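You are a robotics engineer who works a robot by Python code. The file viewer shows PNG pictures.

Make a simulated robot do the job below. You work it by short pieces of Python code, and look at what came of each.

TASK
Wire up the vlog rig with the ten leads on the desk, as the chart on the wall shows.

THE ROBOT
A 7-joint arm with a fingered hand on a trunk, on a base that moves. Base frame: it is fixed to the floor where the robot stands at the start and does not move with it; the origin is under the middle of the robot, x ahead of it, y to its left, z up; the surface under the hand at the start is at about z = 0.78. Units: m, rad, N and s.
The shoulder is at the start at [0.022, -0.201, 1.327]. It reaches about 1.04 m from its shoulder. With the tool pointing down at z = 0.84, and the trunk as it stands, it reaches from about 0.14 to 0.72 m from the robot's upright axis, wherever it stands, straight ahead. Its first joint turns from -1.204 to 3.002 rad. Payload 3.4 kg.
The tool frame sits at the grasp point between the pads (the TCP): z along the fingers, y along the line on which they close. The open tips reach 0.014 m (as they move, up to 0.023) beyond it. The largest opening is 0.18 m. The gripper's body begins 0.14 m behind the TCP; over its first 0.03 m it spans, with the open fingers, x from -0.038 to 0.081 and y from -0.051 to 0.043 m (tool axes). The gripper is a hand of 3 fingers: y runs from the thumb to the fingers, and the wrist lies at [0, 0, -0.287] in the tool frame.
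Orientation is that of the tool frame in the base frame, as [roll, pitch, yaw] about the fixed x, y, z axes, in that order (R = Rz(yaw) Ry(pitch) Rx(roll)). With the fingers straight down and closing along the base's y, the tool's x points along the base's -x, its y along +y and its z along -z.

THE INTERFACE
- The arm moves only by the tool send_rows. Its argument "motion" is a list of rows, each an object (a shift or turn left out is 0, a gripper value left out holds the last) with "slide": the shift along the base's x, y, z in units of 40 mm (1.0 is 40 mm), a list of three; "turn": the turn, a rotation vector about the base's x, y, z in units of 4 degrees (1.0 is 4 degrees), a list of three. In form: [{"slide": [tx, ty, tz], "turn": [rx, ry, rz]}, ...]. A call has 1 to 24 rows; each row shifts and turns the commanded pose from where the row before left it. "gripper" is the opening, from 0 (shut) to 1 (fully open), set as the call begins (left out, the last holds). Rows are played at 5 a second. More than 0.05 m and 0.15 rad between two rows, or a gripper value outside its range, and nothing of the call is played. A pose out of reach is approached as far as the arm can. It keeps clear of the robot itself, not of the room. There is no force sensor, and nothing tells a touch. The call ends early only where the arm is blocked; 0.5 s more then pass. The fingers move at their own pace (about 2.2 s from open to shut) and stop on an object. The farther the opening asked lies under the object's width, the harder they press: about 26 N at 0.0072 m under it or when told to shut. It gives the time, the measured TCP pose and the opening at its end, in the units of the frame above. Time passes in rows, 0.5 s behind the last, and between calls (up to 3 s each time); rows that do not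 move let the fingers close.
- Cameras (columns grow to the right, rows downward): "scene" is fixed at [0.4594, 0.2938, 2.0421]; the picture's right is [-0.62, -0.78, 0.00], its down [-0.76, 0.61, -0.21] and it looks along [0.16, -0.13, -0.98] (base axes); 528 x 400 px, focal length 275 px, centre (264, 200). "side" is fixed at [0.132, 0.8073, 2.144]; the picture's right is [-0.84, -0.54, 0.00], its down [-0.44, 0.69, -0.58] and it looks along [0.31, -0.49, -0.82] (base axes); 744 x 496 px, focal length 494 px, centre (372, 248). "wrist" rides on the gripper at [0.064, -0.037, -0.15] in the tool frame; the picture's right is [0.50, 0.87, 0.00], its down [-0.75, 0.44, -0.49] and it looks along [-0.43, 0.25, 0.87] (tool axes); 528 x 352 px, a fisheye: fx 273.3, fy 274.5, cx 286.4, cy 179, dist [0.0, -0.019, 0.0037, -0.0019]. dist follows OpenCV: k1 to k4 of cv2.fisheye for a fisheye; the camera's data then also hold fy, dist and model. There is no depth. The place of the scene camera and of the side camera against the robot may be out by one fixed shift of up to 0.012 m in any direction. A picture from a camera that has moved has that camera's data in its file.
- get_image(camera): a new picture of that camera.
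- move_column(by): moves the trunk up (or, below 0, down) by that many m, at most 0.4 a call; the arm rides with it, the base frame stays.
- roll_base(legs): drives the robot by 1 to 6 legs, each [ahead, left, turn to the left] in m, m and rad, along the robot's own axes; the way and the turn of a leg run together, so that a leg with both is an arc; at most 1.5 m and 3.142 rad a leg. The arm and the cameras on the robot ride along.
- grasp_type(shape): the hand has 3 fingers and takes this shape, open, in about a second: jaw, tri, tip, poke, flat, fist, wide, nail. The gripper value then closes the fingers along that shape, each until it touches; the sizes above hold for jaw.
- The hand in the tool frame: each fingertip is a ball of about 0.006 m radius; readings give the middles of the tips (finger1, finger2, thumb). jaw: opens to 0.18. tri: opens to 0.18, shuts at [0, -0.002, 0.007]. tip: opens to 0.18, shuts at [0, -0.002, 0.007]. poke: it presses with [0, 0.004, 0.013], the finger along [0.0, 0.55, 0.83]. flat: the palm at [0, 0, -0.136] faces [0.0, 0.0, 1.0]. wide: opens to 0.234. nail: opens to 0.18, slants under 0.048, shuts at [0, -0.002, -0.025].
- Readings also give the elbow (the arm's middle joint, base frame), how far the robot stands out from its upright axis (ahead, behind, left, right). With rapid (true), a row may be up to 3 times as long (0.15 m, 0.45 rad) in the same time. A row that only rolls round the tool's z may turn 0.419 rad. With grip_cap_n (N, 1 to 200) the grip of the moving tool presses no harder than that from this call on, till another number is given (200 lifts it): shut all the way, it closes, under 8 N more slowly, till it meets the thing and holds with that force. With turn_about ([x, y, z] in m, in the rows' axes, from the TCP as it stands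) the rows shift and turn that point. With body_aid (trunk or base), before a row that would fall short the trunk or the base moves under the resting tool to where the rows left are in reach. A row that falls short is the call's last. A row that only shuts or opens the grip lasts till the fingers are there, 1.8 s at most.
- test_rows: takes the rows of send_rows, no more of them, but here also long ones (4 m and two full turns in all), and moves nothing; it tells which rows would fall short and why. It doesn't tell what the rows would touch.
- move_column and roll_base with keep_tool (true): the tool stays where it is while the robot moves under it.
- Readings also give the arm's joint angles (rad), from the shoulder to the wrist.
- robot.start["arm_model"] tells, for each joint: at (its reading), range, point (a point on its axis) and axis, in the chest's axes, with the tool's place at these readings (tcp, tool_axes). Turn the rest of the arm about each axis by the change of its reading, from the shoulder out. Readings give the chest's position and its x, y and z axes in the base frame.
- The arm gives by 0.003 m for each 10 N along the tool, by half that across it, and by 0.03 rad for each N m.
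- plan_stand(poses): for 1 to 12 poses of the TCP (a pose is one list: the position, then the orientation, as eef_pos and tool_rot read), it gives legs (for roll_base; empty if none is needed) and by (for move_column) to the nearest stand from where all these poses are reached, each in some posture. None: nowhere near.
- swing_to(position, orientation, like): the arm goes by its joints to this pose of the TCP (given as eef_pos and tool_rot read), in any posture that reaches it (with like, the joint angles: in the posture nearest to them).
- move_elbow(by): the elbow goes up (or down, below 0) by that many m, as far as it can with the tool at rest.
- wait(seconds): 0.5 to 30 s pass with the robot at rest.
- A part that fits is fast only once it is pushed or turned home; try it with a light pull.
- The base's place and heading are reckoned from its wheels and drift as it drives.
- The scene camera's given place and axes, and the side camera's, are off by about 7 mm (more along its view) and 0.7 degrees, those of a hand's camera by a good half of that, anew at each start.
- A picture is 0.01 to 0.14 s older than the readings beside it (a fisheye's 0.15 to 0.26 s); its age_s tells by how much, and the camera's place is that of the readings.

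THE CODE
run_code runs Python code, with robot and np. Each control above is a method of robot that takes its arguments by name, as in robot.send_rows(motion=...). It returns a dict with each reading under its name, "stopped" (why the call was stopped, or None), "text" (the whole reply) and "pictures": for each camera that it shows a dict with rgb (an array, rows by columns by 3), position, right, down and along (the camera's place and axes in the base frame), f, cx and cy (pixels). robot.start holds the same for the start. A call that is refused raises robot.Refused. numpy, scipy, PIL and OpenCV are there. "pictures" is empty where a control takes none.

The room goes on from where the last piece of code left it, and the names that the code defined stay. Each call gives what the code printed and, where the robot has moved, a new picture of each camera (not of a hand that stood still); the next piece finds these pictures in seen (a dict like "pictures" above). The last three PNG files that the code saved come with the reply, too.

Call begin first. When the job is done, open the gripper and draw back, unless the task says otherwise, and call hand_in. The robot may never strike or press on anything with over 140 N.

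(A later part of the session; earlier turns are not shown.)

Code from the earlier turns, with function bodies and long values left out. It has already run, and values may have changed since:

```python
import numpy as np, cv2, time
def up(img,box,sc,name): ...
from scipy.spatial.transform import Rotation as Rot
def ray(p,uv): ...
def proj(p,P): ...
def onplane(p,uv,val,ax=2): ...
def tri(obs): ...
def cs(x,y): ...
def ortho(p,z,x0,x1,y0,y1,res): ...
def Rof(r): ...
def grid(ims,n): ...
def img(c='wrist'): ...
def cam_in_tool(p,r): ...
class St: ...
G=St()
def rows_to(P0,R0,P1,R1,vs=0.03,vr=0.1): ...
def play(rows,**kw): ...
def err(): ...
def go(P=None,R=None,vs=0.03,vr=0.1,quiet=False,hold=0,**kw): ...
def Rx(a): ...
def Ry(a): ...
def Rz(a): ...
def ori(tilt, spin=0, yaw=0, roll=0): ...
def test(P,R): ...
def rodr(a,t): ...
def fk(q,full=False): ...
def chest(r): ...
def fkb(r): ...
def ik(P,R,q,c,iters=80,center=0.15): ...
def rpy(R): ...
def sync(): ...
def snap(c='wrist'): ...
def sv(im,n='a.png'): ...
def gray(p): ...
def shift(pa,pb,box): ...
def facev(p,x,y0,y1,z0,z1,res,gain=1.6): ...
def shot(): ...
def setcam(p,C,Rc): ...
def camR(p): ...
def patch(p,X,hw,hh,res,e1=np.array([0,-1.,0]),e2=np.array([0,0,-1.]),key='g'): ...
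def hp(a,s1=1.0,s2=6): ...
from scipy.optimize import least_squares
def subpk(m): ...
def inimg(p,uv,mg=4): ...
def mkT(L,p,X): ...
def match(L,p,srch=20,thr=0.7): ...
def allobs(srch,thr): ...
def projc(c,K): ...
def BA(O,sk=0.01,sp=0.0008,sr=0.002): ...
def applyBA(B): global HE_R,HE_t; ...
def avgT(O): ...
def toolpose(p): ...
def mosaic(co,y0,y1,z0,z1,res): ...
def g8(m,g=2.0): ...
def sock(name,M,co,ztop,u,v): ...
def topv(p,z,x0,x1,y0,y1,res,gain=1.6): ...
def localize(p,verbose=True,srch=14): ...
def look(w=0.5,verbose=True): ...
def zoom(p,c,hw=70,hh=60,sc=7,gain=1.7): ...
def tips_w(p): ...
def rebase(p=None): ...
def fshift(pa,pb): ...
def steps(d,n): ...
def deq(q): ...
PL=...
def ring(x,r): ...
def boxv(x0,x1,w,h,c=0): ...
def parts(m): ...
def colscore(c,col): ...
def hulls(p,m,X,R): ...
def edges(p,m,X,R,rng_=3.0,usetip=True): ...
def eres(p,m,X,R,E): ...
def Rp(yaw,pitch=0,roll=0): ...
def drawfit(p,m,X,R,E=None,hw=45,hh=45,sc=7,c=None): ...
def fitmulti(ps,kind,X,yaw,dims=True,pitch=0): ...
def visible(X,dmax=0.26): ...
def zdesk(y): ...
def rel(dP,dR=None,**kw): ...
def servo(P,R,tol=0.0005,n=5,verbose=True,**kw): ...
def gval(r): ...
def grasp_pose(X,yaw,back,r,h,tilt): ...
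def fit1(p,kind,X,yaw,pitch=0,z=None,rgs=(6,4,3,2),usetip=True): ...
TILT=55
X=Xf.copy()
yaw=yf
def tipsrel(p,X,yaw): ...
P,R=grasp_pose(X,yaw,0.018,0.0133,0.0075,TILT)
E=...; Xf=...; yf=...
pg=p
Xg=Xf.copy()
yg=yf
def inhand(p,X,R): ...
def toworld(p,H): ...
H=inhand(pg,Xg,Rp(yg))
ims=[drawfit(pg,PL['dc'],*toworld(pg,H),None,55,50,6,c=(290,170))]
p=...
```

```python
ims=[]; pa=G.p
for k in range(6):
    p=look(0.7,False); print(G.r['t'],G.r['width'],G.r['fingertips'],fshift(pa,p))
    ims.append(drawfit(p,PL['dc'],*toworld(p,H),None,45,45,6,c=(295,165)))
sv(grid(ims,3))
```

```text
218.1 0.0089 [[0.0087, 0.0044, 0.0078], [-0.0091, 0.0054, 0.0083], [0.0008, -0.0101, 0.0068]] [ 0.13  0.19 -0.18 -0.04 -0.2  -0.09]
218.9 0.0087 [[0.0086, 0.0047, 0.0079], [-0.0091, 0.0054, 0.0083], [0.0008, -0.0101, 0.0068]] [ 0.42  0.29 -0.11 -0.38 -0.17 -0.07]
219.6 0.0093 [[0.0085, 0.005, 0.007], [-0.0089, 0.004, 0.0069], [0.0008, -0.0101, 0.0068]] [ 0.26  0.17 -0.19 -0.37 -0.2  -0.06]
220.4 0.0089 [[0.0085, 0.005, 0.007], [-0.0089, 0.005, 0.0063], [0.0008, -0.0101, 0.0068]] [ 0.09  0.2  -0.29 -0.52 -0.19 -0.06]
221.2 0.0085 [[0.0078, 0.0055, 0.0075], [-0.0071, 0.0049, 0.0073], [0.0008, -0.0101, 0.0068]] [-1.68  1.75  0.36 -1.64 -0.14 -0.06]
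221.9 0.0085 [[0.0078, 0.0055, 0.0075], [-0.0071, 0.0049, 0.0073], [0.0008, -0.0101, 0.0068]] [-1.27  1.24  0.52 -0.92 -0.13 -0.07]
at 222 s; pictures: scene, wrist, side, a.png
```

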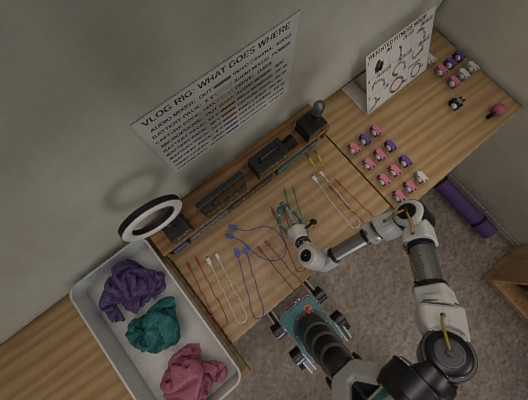

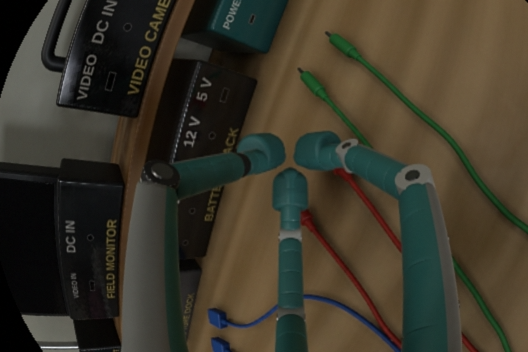

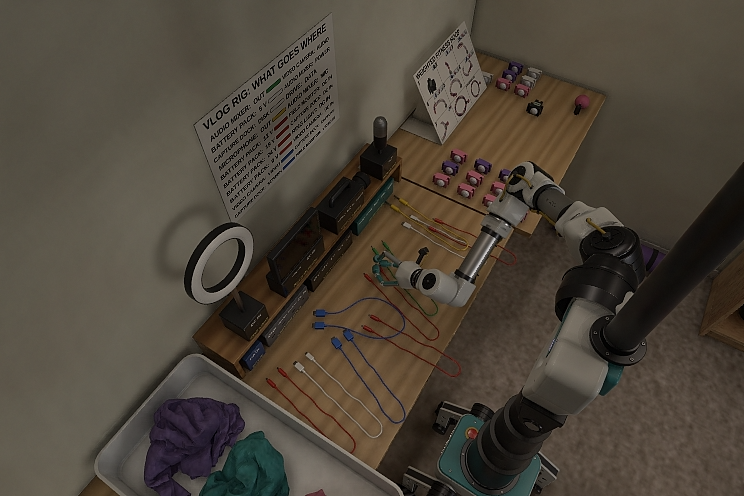

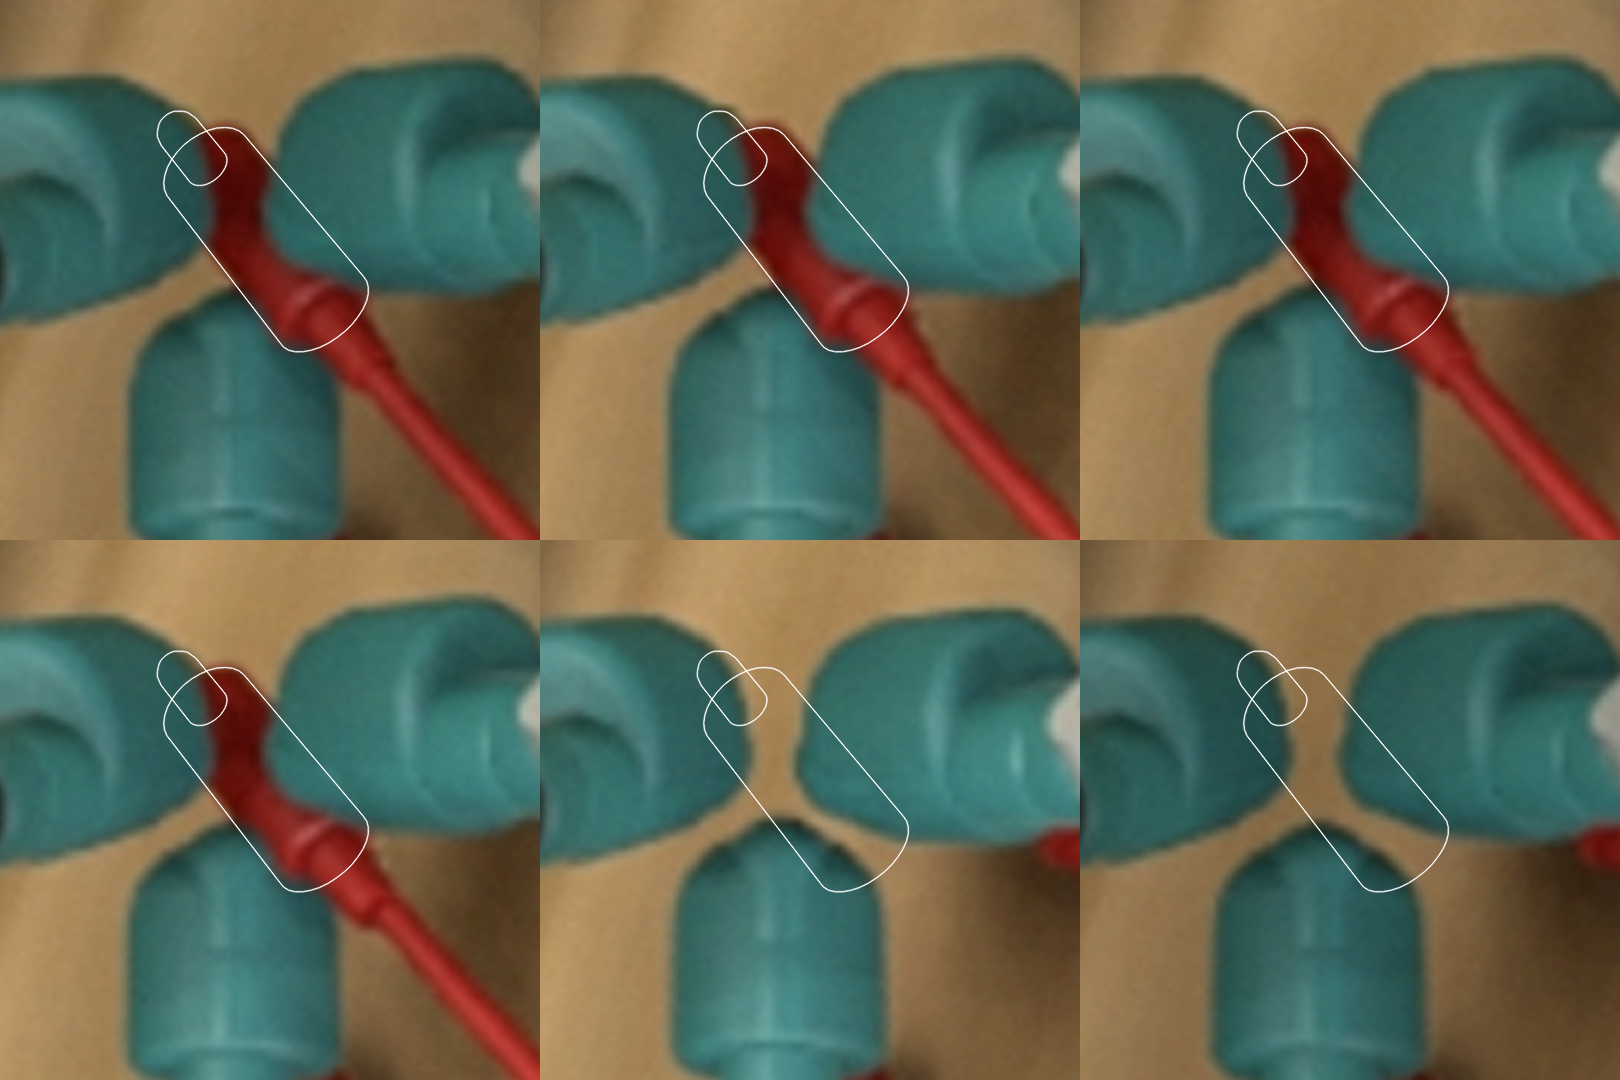

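```python
rebase()
go(G.P+[0.0,-0.01,0.0],gripper=0.25,hold=2,quiet=True); p=look()
def showtop(p,xc,yc,z=0.787,half=0.06,res=0.0002,name=None):
    o=topv(p,z,xc-half,xc+half,yc-half,yc+half,res,1.7); n=o.shape[0]
    st=0.01 if half<0.08 else 0.05
    for v in np.arange(np.ceil((xc-half)/st),(xc+half)/st)*st:
        j=int(round((xc+half-v)/res)); cv2.line(o,(0,j),(12,j),(255,255,255),1); cv2.putText(o,'%d'%round(v*1e3),(14,j+4),0,0.4,(255,255,255),1)
    for v in np.arange(np.ceil((yc-half)/st),(yc+half)/st)*st:
        j=int(round((yc+half-v)/res)); cv2.line(o,(j,0),(j,12),(255,255,255),1); cv2.putText(o,'%d'%round(v*1e3),(j-10,24),0,0.4,(255,255,255),1)
    if name: sv(o,name)
    return o
showtop(p,0.59,0.06,name='a.png');
```

```text
loc n 13 med 0.05 vs reading [-0.2 -0.  -0.1  0.1  0.   0. ] sd [0.12 0.11 0.13] vs cmd [-0.37  0.63 -0.39] [ 0.   -0.02  0.01]
at 223 s; pictures: scene, wrist, side, a.png
```

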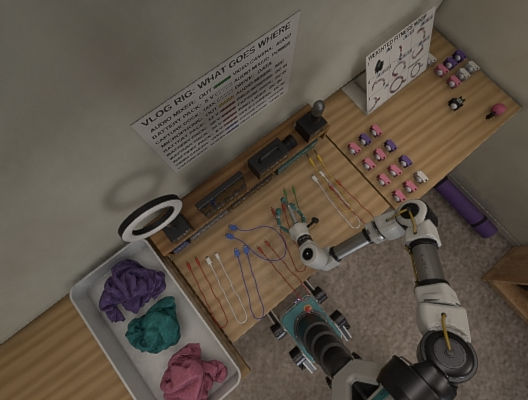

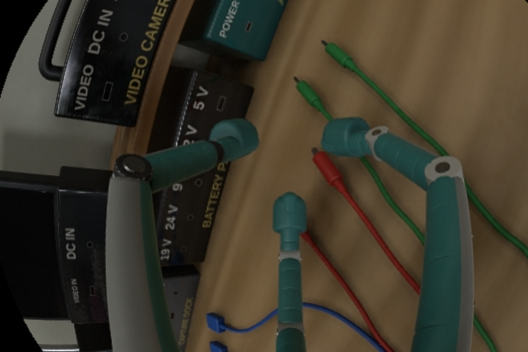

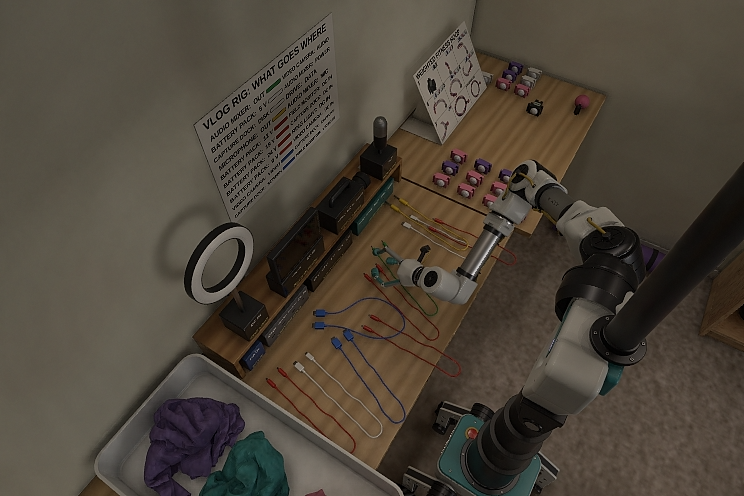

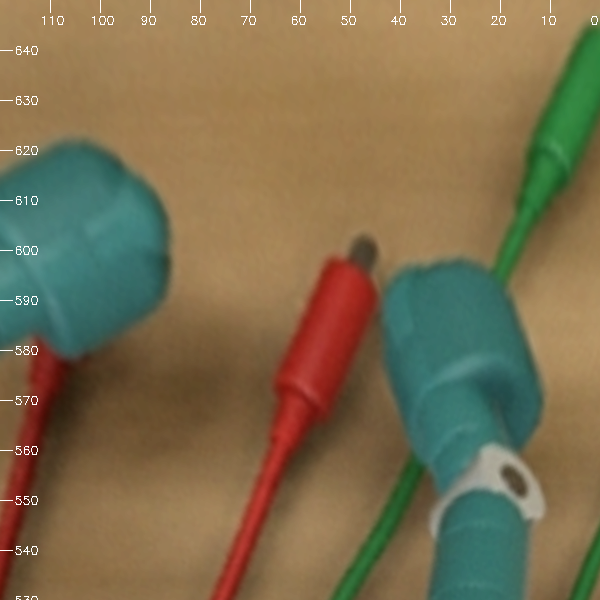

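```python
X,yaw,E=fit1(p,'dc',[0.594,0.050],-24); print(X,yaw,len(E))
TILT=60
P,R=grasp_pose(X,yaw,0.019,0.0133,0.022,TILT)
go(P,R,quiet=True,gripper=gval(0.017)); p=servo(P,R,0.001); rebase()
P,R=grasp_pose(X,yaw,0.019,0.0133,0.0075,TILT)
go(P,R,quiet=True,vs=0.005); p=servo(P,R,0.0006); print(tipsrel(p,X,yaw))
ims=[drawfit(p,PL['dc'],X,Rp(yaw),None,45,45,6,c=(295,165))]
rel([0,0,-0.002],gripper=0.0,grip_cap_n=12,hold=4); p=look(0.5,False); print(G.r['width'],tipsrel(p,X,yaw),G.r['fingertips'])
ims.append(drawfit(p,PL['dc'],X,Rp(yaw),None,45,45,6,c=(295,165))); H=inhand(p,X,Rp(yaw)); pa=p
for dz in [0,0.008,0,0]:
    if dz: rel([0,0,dz],vs=0.004)
    p=look(1.0,False); print(G.r['width'],G.r['fingertips'],fshift(pa,p))
    ims.append(drawfit(p,PL['dc'],*toworld(p,H),None,45,45,6,c=(295,165)))
sv(grid(ims,3))
```

```text
[0.5933 0.0498 0.7868] -23.46635365514862 98
servo k 0 err [ 0.01 -0.31  0.26] [0.06 0.01 0.22] nlm 15 [0.12 0.11 0.14]
servo k 5 err [ 0.33 -0.52  0.59] [-0.19  0.12  0.32] nlm 14 [0.13 0.12 0.16]
[[-19.6, -14.3, 0.5], [-19.1, 14.3, 0.3], [-6.6, -0.4, 23.0]]
0.0036 [[-15.0, -10.1, 6.0], [-14.1, 6.3, 7.0], [-13.0, -1.9, 7.8]] [[0.0088, 0.0008, 0.006], [-0.0076, -0.0004, 0.0063], [0.0006, -0.0017, 0.0069]]
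0.0036 [[0.0088, 0.0008, 0.006], [-0.0076, -0.0004, 0.0063], [0.0006, -0.0017, 0.0069]] [-0.    0.04 -0.02  0.01  0.02 -0.01]
0.0003 [[0.0042, 0.003, 0.0068], [-0.0051, 0.0023, 0.0074], [0.0001, -0.0035, 0.0073]] [ 8.62 -2.21  5.09 -3.56  5.01 -0.43]
0.0003 [[0.0042, 0.003, 0.0068], [-0.0051, 0.0023, 0.0074], [0.0001, -0.0035, 0.0073]] [ 8.49 -2.32  4.5  -3.58  4.92 -0.44]
0.0003 [[0.0042, 0.003, 0.0068], [-0.0051, 0.0023, 0.0074], [0.0001, -0.0035, 0.0073]] [ 8.39 -2.52  5.09 -3.54  4.93 -0.46]
at 240 s; pictures: scene, wrist, side, a.png
```

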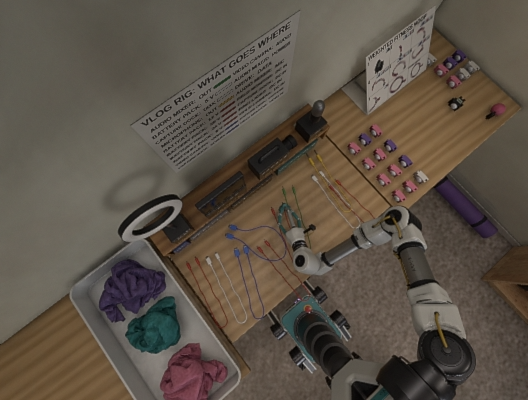

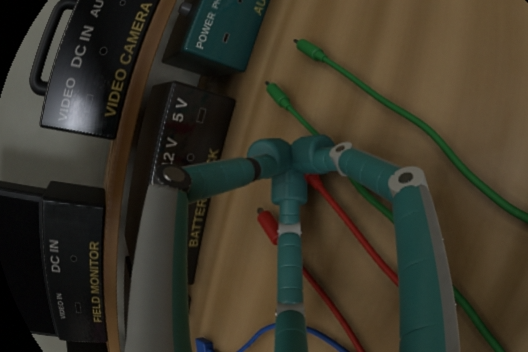

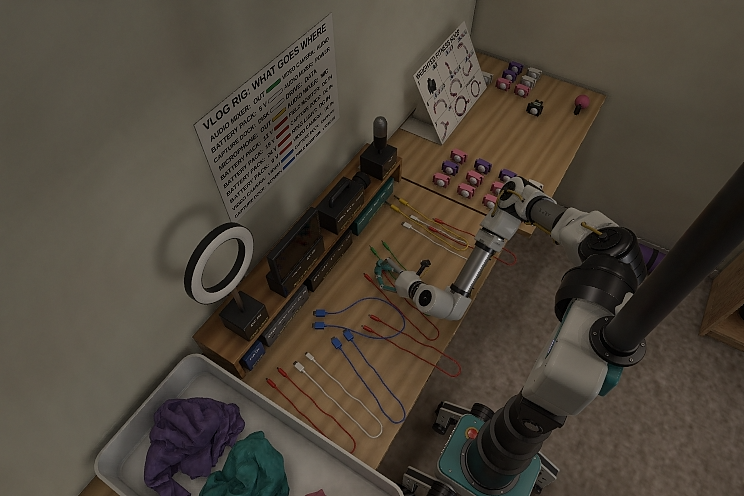

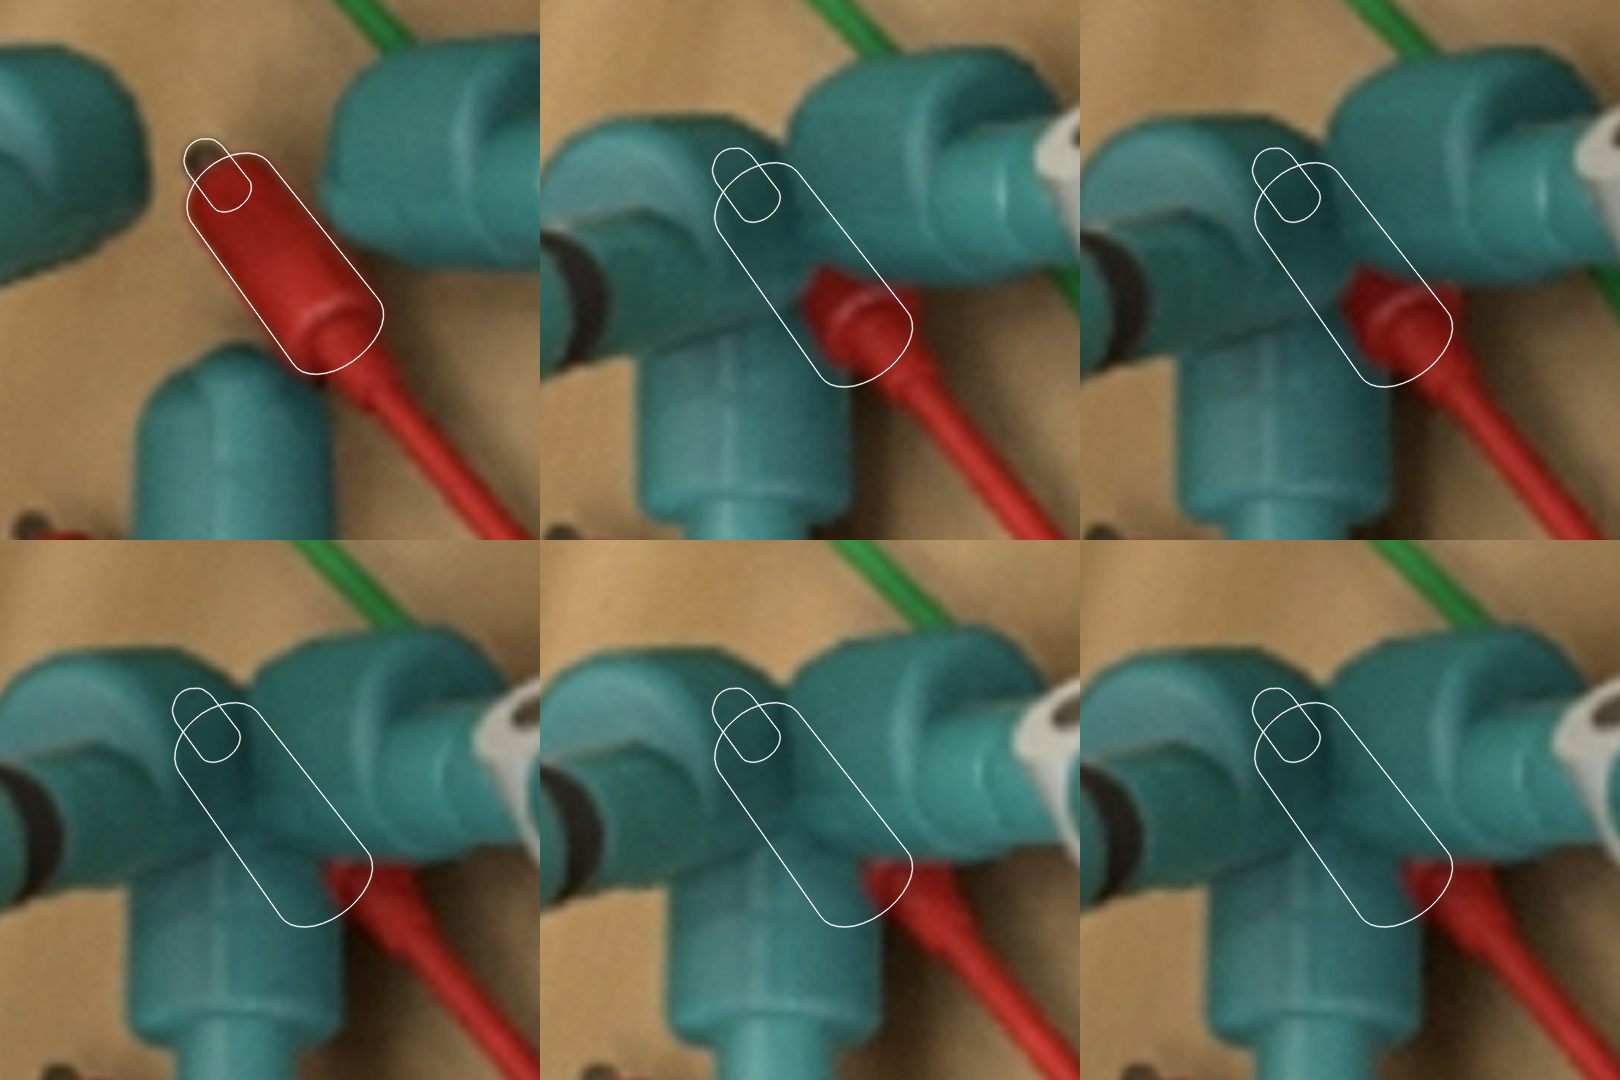

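```python
rel([0,0,0.01],gripper=0.15,grip_cap_n=200)
go([0.56,0.10,0.95],ori(40,90,0),quiet=True)
ims=[]
for shape in ['wide','tri','poke','flat','fist']:
    G.r=robot.grasp_type(shape=shape); print(shape,'open',G.r['width'],G.r['fingertips'])
    for g in [0.5,0.08]:
        try:
            rel([0,0,0],gripper=g,hold=6); print(shape,g,G.r['width'],G.r['fingertips'])
        except Exception as e: print(shape,e)
    ims.append(np.clip(snap()['rgb']*1.5,0,255).astype(np.uint8))
G.r=robot.grasp_type(shape='nail'); rel([0,0,0],gripper=0.12,hold=8); ims.append(np.clip(snap()['rgb']*1.5,0,255).astype(np.uint8))
sv(grid(ims,3))
```

```text
wide open 0.2333 [[0.1068, 0.061, -0.0086], [-0.1053, 0.0605, -0.0088], [0.0005, -0.1235, -0.008]]
wide 0.5 0.1183 [[0.0567, 0.0331, 0.0071], [-0.0556, 0.0319, 0.008], [0.0008, -0.0649, 0.0069]]
wide 0.08 0.0183 [[0.0131, 0.0077, 0.0068], [-0.0127, 0.0076, 0.0073], [-0.0001, -0.0145, 0.0074]]
tri open 0.1781 [[0.0829, 0.0482, 0.0085], [-0.0829, 0.0482, 0.0071], [-0.0003, -0.095, 0.0071]]
tri 0.5 0.0897 [[0.0446, 0.025, 0.0068], [-0.045, 0.0261, 0.0073], [-0.0003, -0.0506, 0.007]]
tri 0.08 0.0127 [[0.0121, 0.0067, 0.0064], [-0.0121, 0.0074, 0.0076], [-0.0005, -0.0141, 0.0076]]
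poke open 0.0001 [[0.0122, 0.0072, -0.04], [-0.013, 0.0069, -0.0445], [-0.0005, 0.0063, 0.0066]]
poke 0.5 0.0001 [[0.014, 0.0083, -0.0457], [-0.0144, 0.0082, -0.0466], [-0.0001, 0.0002, 0.0079]]
poke 0.08 0.0001 [[0.014, 0.0083, -0.0457], [-0.0144, 0.0082, -0.0466], [-0.0001, 0.0002, 0.0079]]
flat open 0.0001 [[0.0005, 0.0076, 0.0207], [-0.0029, -0.0014, 0.0197], [0.0002, 0.0741, -0.0159]]
flat 0.5 0.0001 [[-0.0022, 0.0082, 0.0215], [-0.0008, -0.0027, 0.0196], [0.0003, 0.0787, -0.0199]]
flat 0.08 0.0001 [[-0.0022, 0.0082, 0.0215], [-0.0008, -0.0027, 0.0196], [0.0003, 0.0787, -0.0199]]
fist open 0.0001 [[-0.0434, -0.0349, -0.1046], [0.0348, -0.0199, -0.1413], [-0.0004, 0.0698, -0.0203]]
fist 0.5 0.0001 [[-0.0434, -0.0349, -0.1046], [0.0342, -0.019, -0.1411], [-0.0001, 0.072, -0.0217]]
fist 0.08 0.0001 [[-0.0417, -0.0333, -0.1062], [0.0342, -0.019, -0.1411], [-0.0001, 0.072, -0.0217]]
at 304 s; pictures: scene, wrist, side, a.png
```

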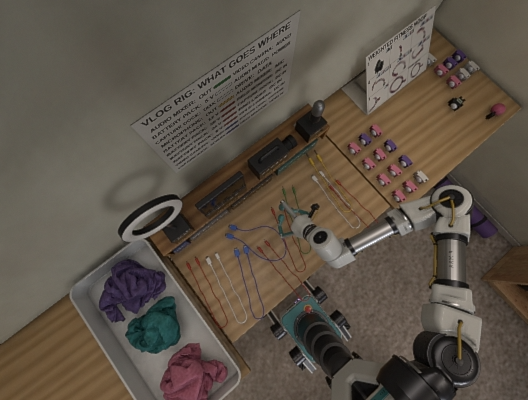

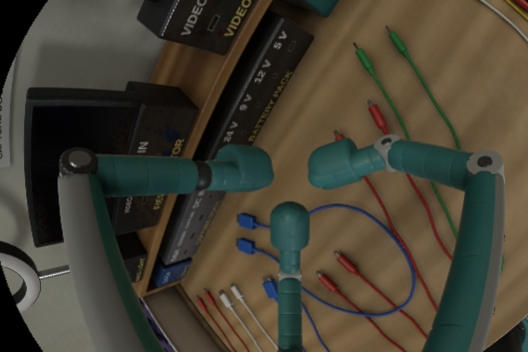

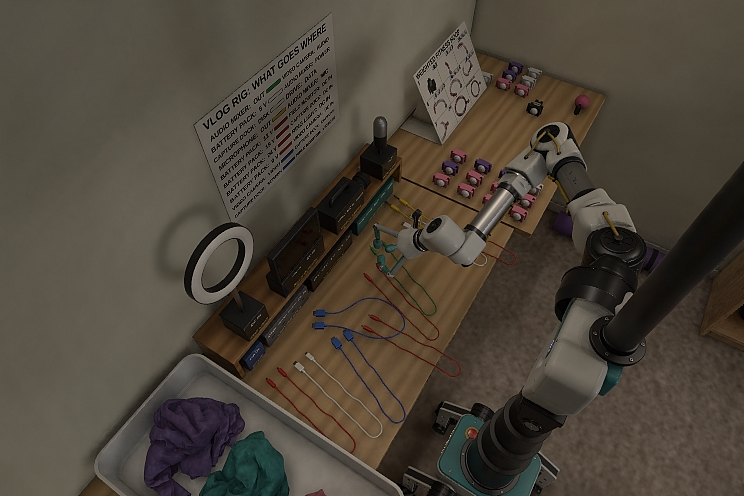

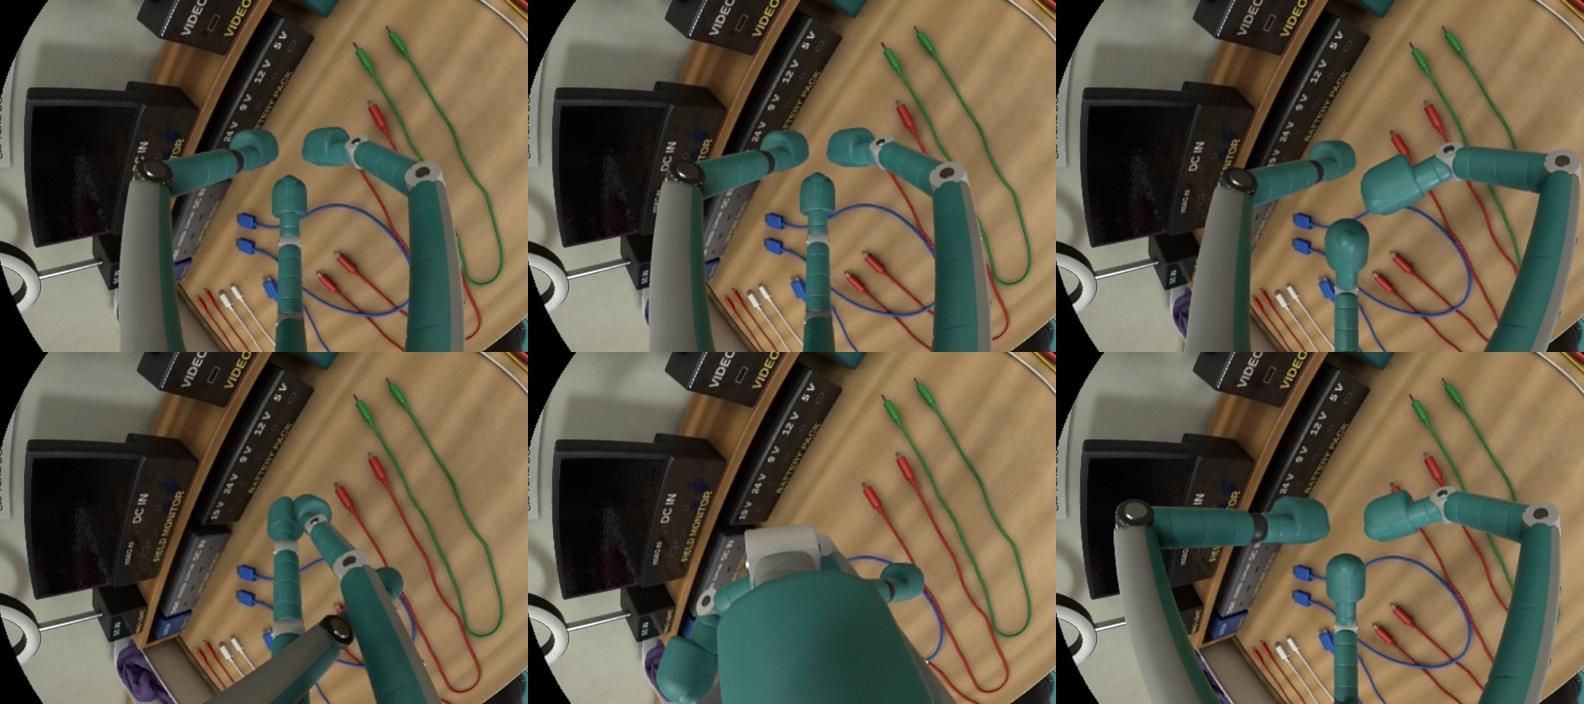

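```python
G.r=robot.grasp_type(shape='tip')
_parts0=parts
def parts(m):
    if m['rnd']: return _parts0(m)
    rect=lambda x0,x1,w,z:np.array([[x0,-w/2,z],[x1,-w/2,z],[x1,w/2,z],[x0,w/2,z]],float)
    b=rect(-m['Lb'],0,m['wb'],m['hb']/2-0.3) if m['col']=='white' else boxv(-m['Lb'],0,m['wb'],m['hb'],0.8)
    t=rect(0,m['Lt'],m['wt'],m['ht']/2)
    c=np.vstack([ring(-m['Lb'],3.6),ring(-m['Lb']-10,2.5)])
    return [b*1e-3,t*1e-3,c*1e-3]
PL['usba'].update(Lb=25.6,wb=15.6,hb=8,Lt=9.5); PL['usbc'].update(Lb=23,wb=12.3,hb=7,Lt=6.5); PL['hdmi'].update(Lb=27,wb=20,hb=11,Lt=9.5)
ims=[]
for kind,X,yaw in [('usba',[0.611,0.4615,0.786],-10),('usbc',[0.6035,0.4197,0.7853],-9.6),('hdmi',[0.6373,0.3336,0.787],31.8),('usba',[0.6066,-0.1464,0.785],-1.6),('usbc',[0.602,-0.187,0.7845],-1)]:
    ps=visible(np.array(X),0.28); x,(m,Xf,Rf),Es=fitmulti(ps,kind,X,yaw); print(kind,len(ps),np.round(x,2),'body top',x[2]+m['hb']/2-zdesk(X[1])*1e3,'tip top',x[2]+m['ht']/2-zdesk(X[1])*1e3,[len(E) for E in Es])
    for i in np.argsort([-len(E) for E in Es])[:2]: ims.append(drawfit(ps[i],m,Xf,Rf,Es[i],35,30,5))
sv(grid(ims,4))
```

```text
usba 4 [611.04 461.07 785.22  -9.43  -0.58  25.95  16.56   8.77   9.28  12.32   3.68] body top 7.762148494080634 tip top 5.218938512229897 [123, 102, 108, 134]
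usbc 5 [603.48 419.74 784.67  -9.55  -0.41  23.47  12.6    7.72   7.06   8.96   1.74] body top 6.739821896829994 tip top 3.7457716052837213 [93, 71, 78, 98, 27]
hdmi 7 [637.31 333.61 787.95  31.81   0.26  27.1   19.95  10.51   9.52  14.19   1.  ] body top 11.536921863076373 tip top 6.780654806941584 [90, 32, 36, 134, 43, 140, 0]
usba 6 [ 606.51 -146.43  784.45   -1.7     0.33   25.97   16.42    8.91    9.36   12.36    3.55] body top 7.9155569205300935 tip top 5.234252846855497 [99, 130, 97, 126, 0, 118]
usbc 5 [ 603.93 -187.73  783.07    2.11   -4.4    23.8    12.78    6.21    7.04   11.25    3.22] body top 5.23140924404413 tip top 3.73712039058762 [77, 20, 92, 112, 115]
at 305 s; pictures: scene, wrist, side, a.png
```

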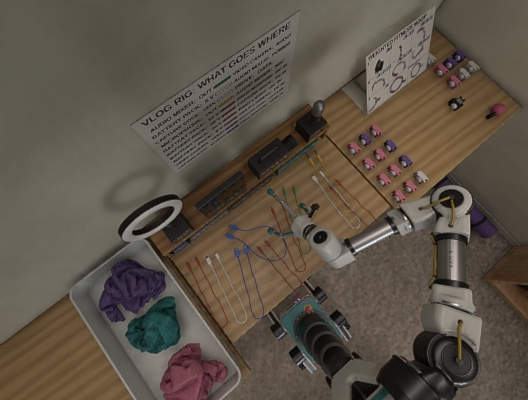

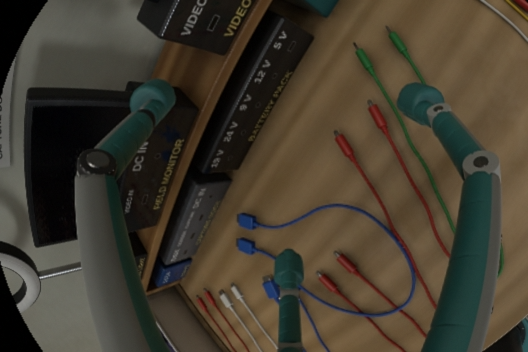

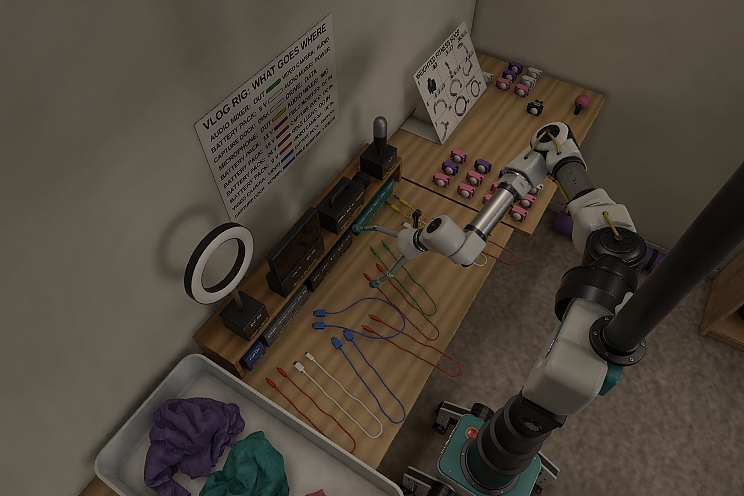

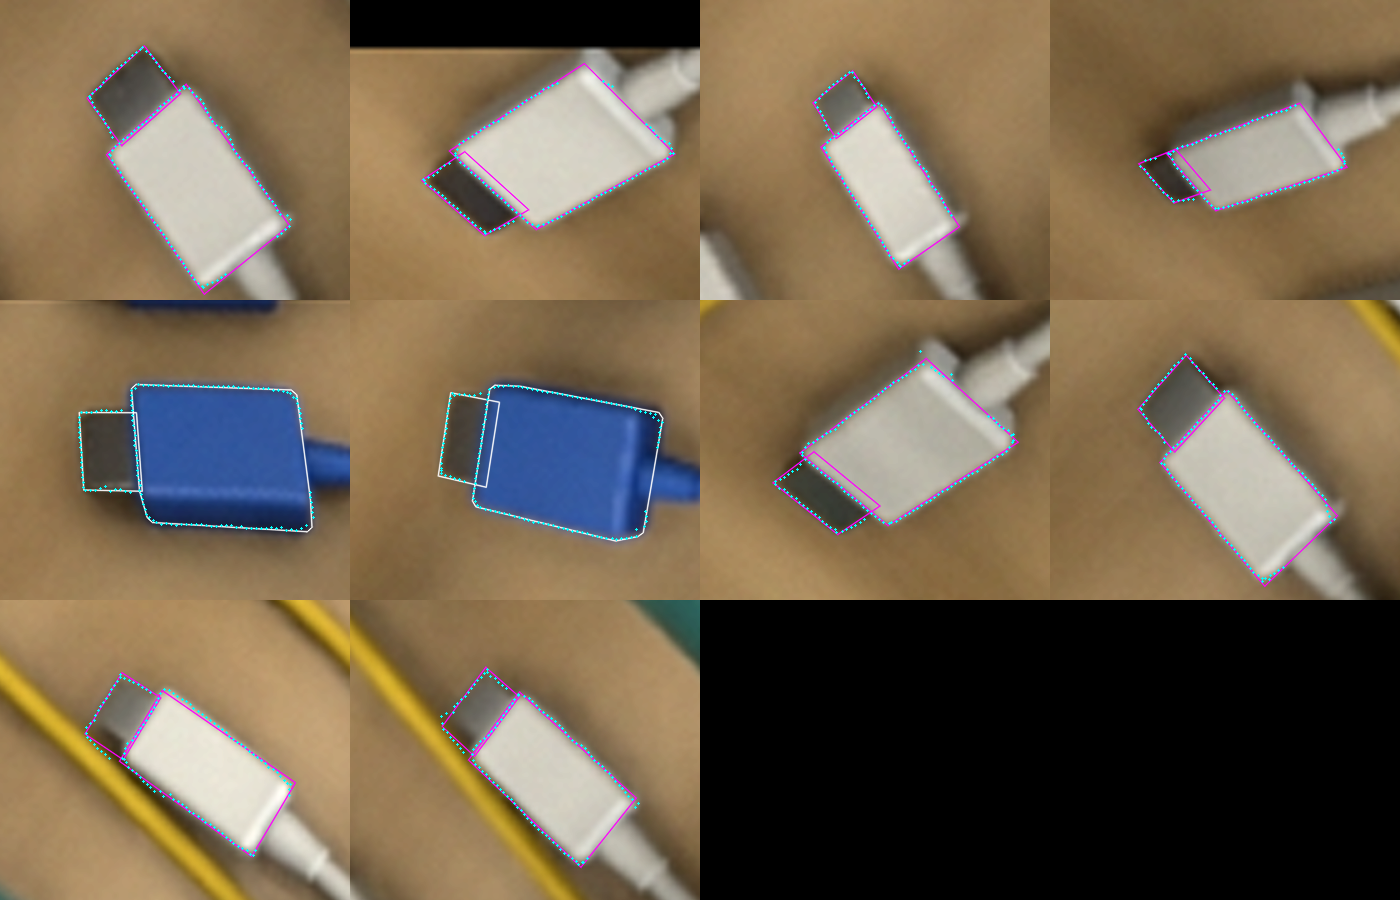

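```python
PL['usba'].update(Lb=25.95,wb=16.5,hb=7.7,Lt=9.3,wt=12.3,ht=2.4,hc=4.0,W=16)
PL['usbc'].update(Lb=23.5,wb=12.6,hb=6.7,Lt=7.05,wt=8.95,ht=0.7,hc=3.4,W=12)
PL['hdmi'].update(Lb=27.1,wb=19.95,hb=10.5,Lt=9.5,wt=14.2,ht=2.4,hc=5.6,zb=0.68,W=20)
PL['dc'].update(hc=5.45,W=11); PL['aux'].update(hc=4.7,W=9); PL['jack'].update(hc=6.5,W=13)
_parts1=parts
def parts(m):
    o=_parts1(m); o[0]=o[0]+[0,0,m.get('zb',0)*1e-3]; return o
def fit1(p,kind,X,yaw,pitch=0,z=None,rgs=(6,4,3,2),usetip=True):
    m=PL[kind]; x=np.array([X[0]*1e3,X[1]*1e3,yaw]); x0=x.copy()
    zz=z if z is not None else zdesk(X[1])+m['hc']*1e-3
    un=lambda x:(m,np.array([x[0]*1e-3,x[1]*1e-3,zz]),Rp(x[2],pitch))
    for rg in rgs:
        E=edges(p,*un(x),rg,usetip)
        x=least_squares(lambda x:np.r_[eres(p,*un(x),E)/0.3,(x-x0)/8],x,loss='soft_l1').x
    return un(x)[1],x[2],E
kind='usba'; X=np.array([0.61104,0.46107,0.7858]); yaw=-9.5; TILT=55
go([0.60,0.45,0.86],ori(TILT,90,yaw),gripper=gval(0.0195),quiet=True)
P,R=grasp_pose(X,yaw,0.019,0.0145,0.022,TILT)
go(P,R,quiet=True); p=servo(P,R,0.001); rebase()
X,yaw,E=fit1(p,kind,X,yaw); print(X,yaw,len(E),G.r['joint angles'])
P,R=grasp_pose(X,yaw,0.019,0.0145,0.0085,TILT)
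go(P,R,quiet=True,vs=0.005); p=servo(P,R,0.0006); print(tipsrel(p,X,yaw))
def dv(p,X,R,E=None): return drawfit(p,PL[kind],X,R,E,45,45,6,c=(295,165))
ims=[dv(p,X,Rp(yaw))]
for r_,dz in [(0.0165,-0.002),(0.0148,-0.001),(0.013,-0.0005),(0.0113,0)]:
    rel([0,0,dz],gripper=gval(r_),hold=1); p=look(0.5,False)
    Xf,yf,E=fit1(p,kind,X,yaw); print(r_,G.r['width'],tipsrel(p,X,yaw),np.round((Xf-X)@Rp(yaw)*1e3,2),round(yf,1),np.round((p['Pt']-P)*1e3,1))
    ims.append(dv(p,Xf,Rp(yf),E))
H=inhand(p,Xf,Rp(yf)); pa=p
for dz in [0.008,0,0,0]:
    if dz: rel([0,0,dz],vs=0.004)
    p=look(1.0,False); print(G.r['width'],G.r['fingertips'],fshift(pa,p))
    ims.append(dv(p,*toworld(p,H)))
sv(grid(ims,3))
```

```text
servo k 2 err [-0.13 -0.32 -0.63] [-0.1   0.02 -0.05] nlm 7 [0.14 0.18 0.19]
[0.6109 0.4609 0.7858] -10.139307855925484 105 [1.002, -0.112, -2.051, 1.321, 0.147, -1.525, -1.019]
servo k 2 err [ 0.2   0.18 -0.32] [-0.05  0.04  0.02] nlm 6 [0.16 0.2  0.2 ]
[[-19.8, -17.5, 1.2], [-21.0, 17.2, 1.9], [-3.2, 0.1, 26.4]]
0.0165 0.021 [[-19.2, -14.6, 2.3], [-18.9, 15.2, 2.5], [-5.7, 1.1, 22.3]] [ 0.61 -0.36 -0.  ] -11.1 [ 0.1  0.4 -1.8]
0.0148 0.0183 [[-19.1, -14.3, 2.2], [-19.8, 13.2, 2.3], [-5.9, -0.4, 20.8]] [ 1.   -1.22 -0.  ] -9.4 [-0.2 -0.7 -1.9]
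0.013 0.0132 [[-17.6, -13.9, 1.5], [-17.5, 11.9, 2.0], [-6.4, -0.3, 18.6]] [ 2.09 -1.19 -0.  ] -9.8 [ 0.1 -0.5 -2.3]
0.0113 0.0106 [[-17.2, -13.6, 1.5], [-18.2, 12.3, 1.6], [-8.4, -0.8, 16.8]] [ 2.38 -1.36 -0.  ] -10.0 [-0.3 -0.6 -3.3]
0.0112 [[0.0128, 0.0062, 0.0084], [-0.0119, 0.0058, 0.0084], [0.0001, -0.0117, 0.0069]] [1.93 0.57 0.99 0.36 7.32 0.15]
0.0112 [[0.0128, 0.0062, 0.0084], [-0.0119, 0.0058, 0.0084], [0.0001, -0.0117, 0.0069]] [ 1.37 -0.18  0.93 -0.16  7.34  0.07]
0.0108 [[0.0128, 0.0062, 0.0084], [-0.0119, 0.0058, 0.0084], [0.0001, -0.0117, 0.0069]] [ 0.84  0.03  1.08 -0.09  7.37  0.1 ]
0.0108 [[0.0128, 0.0062, 0.0084], [-0.0119, 0.0058, 0.0084], [0.0001, -0.0117, 0.0069]] [ 0.79  0.06  0.99 -0.25  7.34  0.08]
at 328 s; pictures: scene, wrist, side, a.png
```

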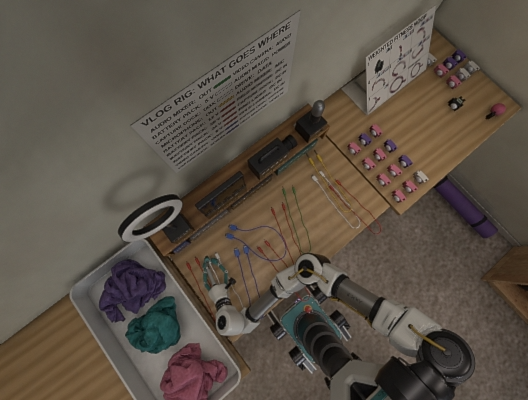

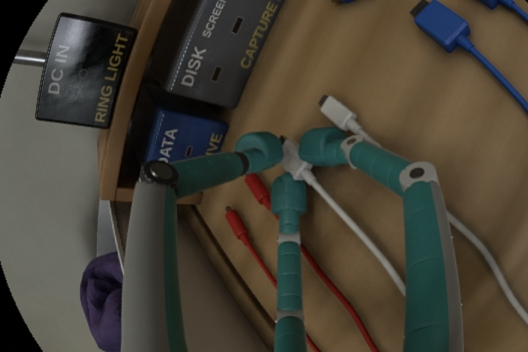

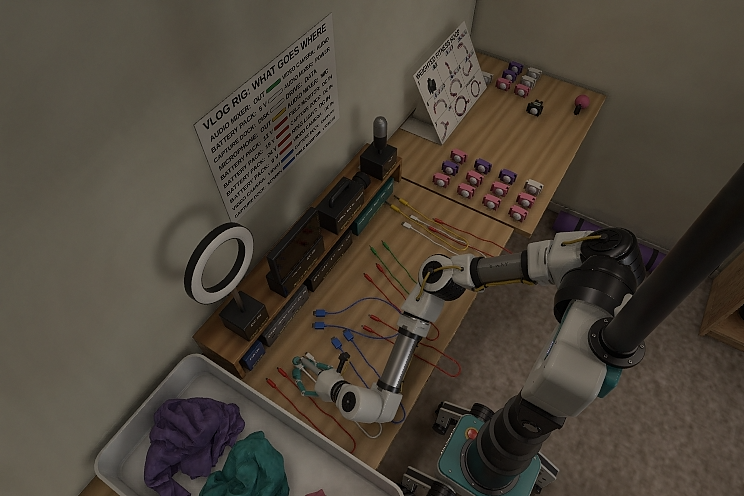

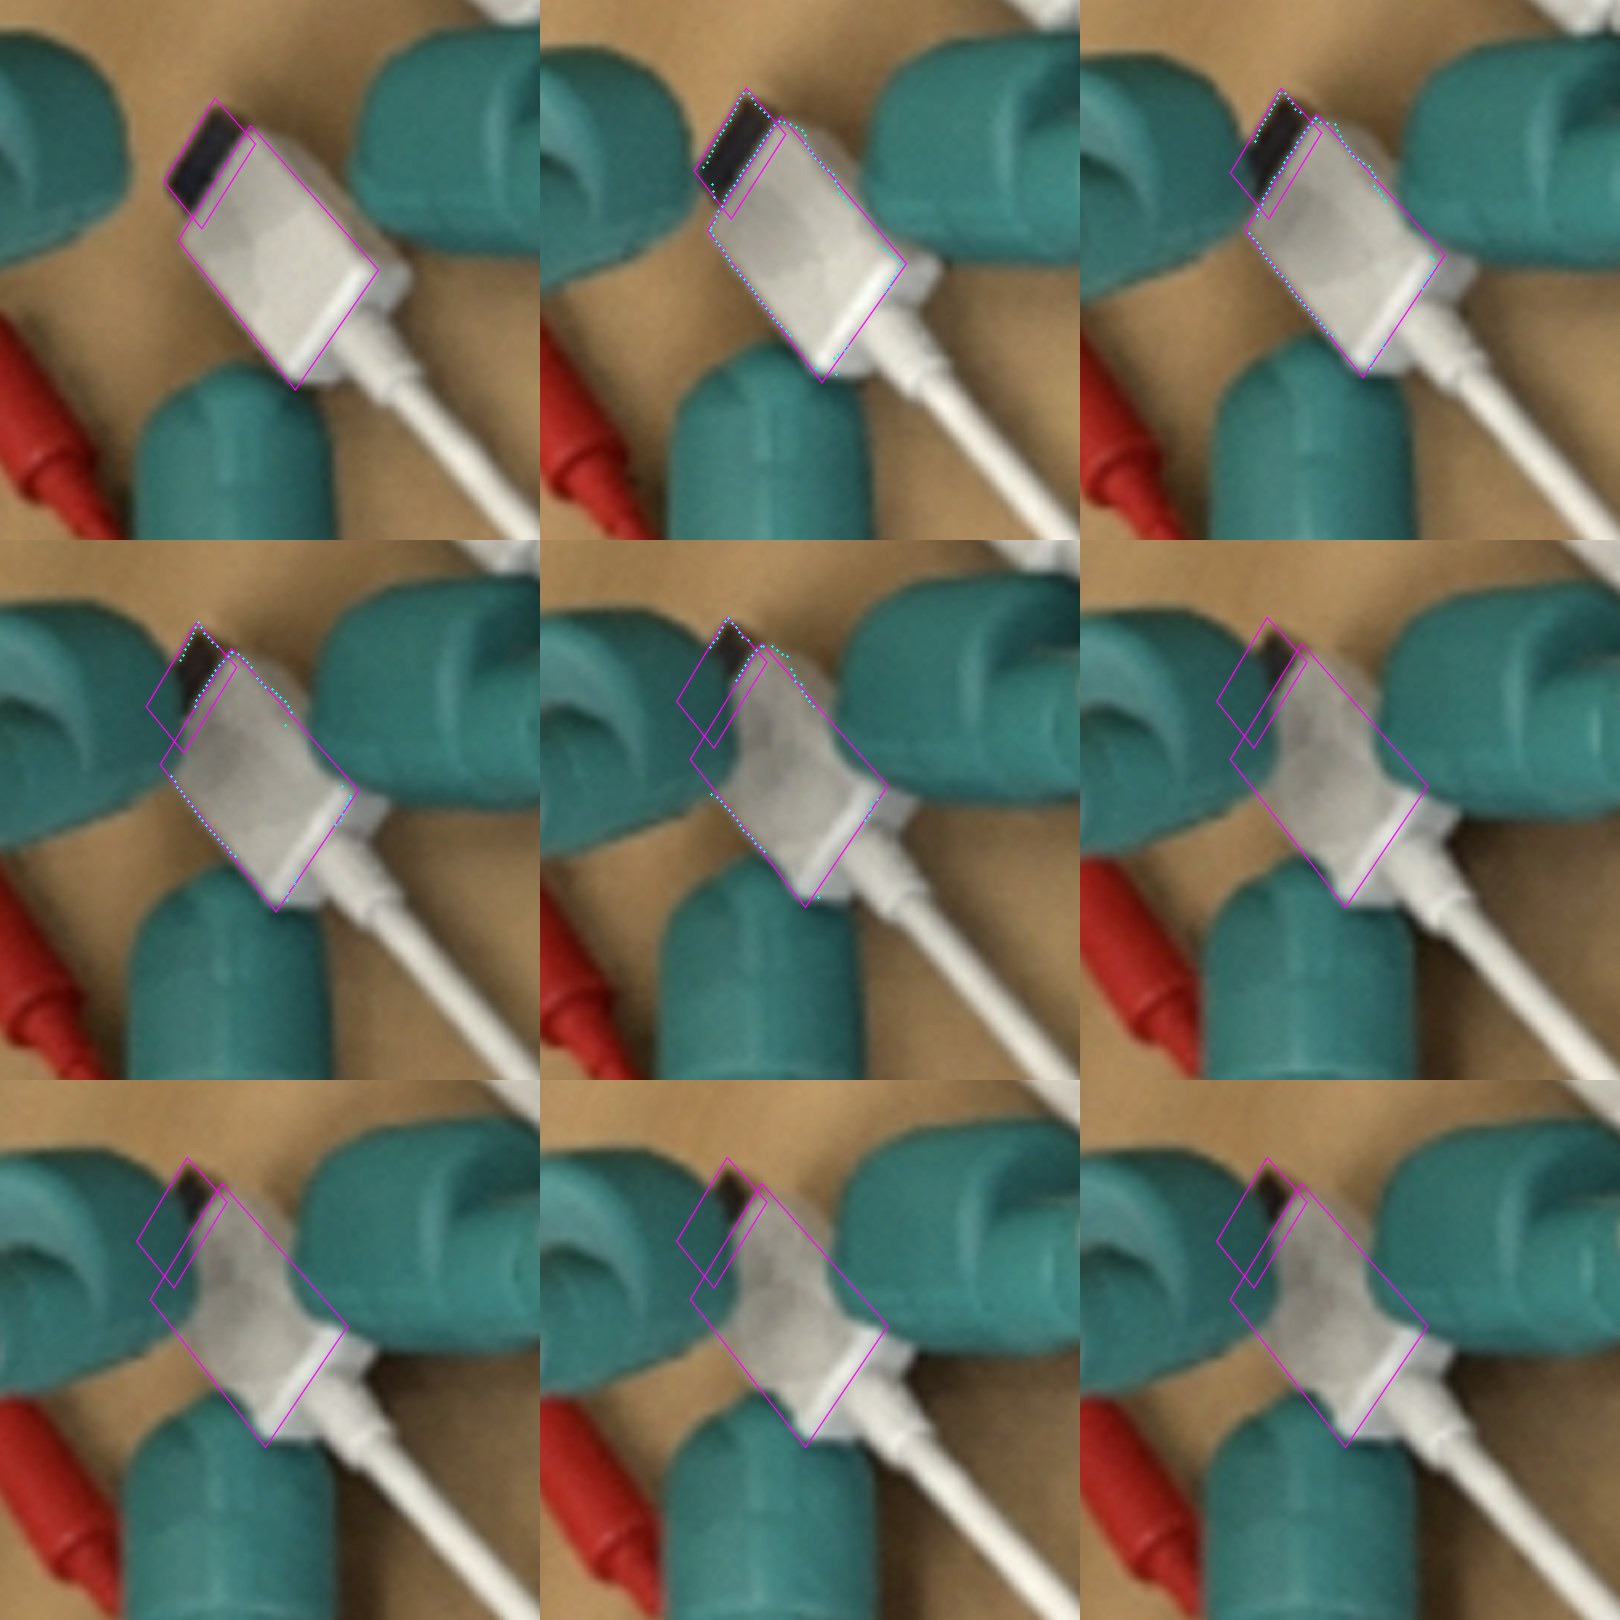

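```python
ims=[]; pa=G.p
for k in range(6):
    p=look(2.5,False); print(G.r['t'],G.r['width'],G.r['fingertips'],fshift(pa,p),shift(pa,p,(296,168,316,186)))
    ims.append(dv(p,*toworld(p,H)))
sv(grid(ims,3))
```

```text
330.9 0.0112 [[0.0128, 0.0062, 0.0084], [-0.0119, 0.0058, 0.0084], [0.0001, -0.0117, 0.0069]] [ 0.13  0.24  0.44  0.07  0.03 -0.01] [0.0082 0.3508]
333.4 0.0112 [[0.0128, 0.0062, 0.0084], [-0.0119, 0.0058, 0.0084], [0.0001, -0.0117, 0.0069]] [ 0.45  0.58  0.49  0.13 -0.02  0.02] [0.0257 0.5353]
335.9 0.0113 [[0.0116, 0.0064, 0.0072], [-0.0123, 0.0066, 0.0077], [0.0001, -0.0117, 0.0069]] [0.55 0.64 0.56 0.19 0.   0.03] [0.1348 0.5462]
338.4 0.0113 [[0.0117, 0.0066, 0.0082], [-0.0119, 0.0077, 0.0081], [0.0001, -0.0117, 0.0069]] [1.12 1.02 1.33 0.39 0.01 0.02] [0.49   0.4882]
340.9 0.0113 [[0.0117, 0.0066, 0.0082], [-0.0119, 0.0077, 0.0081], [0.0001, -0.0117, 0.0069]] [ 0.86  0.84  0.98  0.28 -0.02  0.02] [0.6113 0.8368]
343.4 0.0113 [[0.0117, 0.0066, 0.0082], [-0.0119, 0.0077, 0.0081], [0.0001, -0.0117, 0.0069]] [ 0.93  0.88  0.97  0.28 -0.02  0.02] [0.6491 0.8549]
at 343 s; pictures: scene, wrist, side, a.png
```

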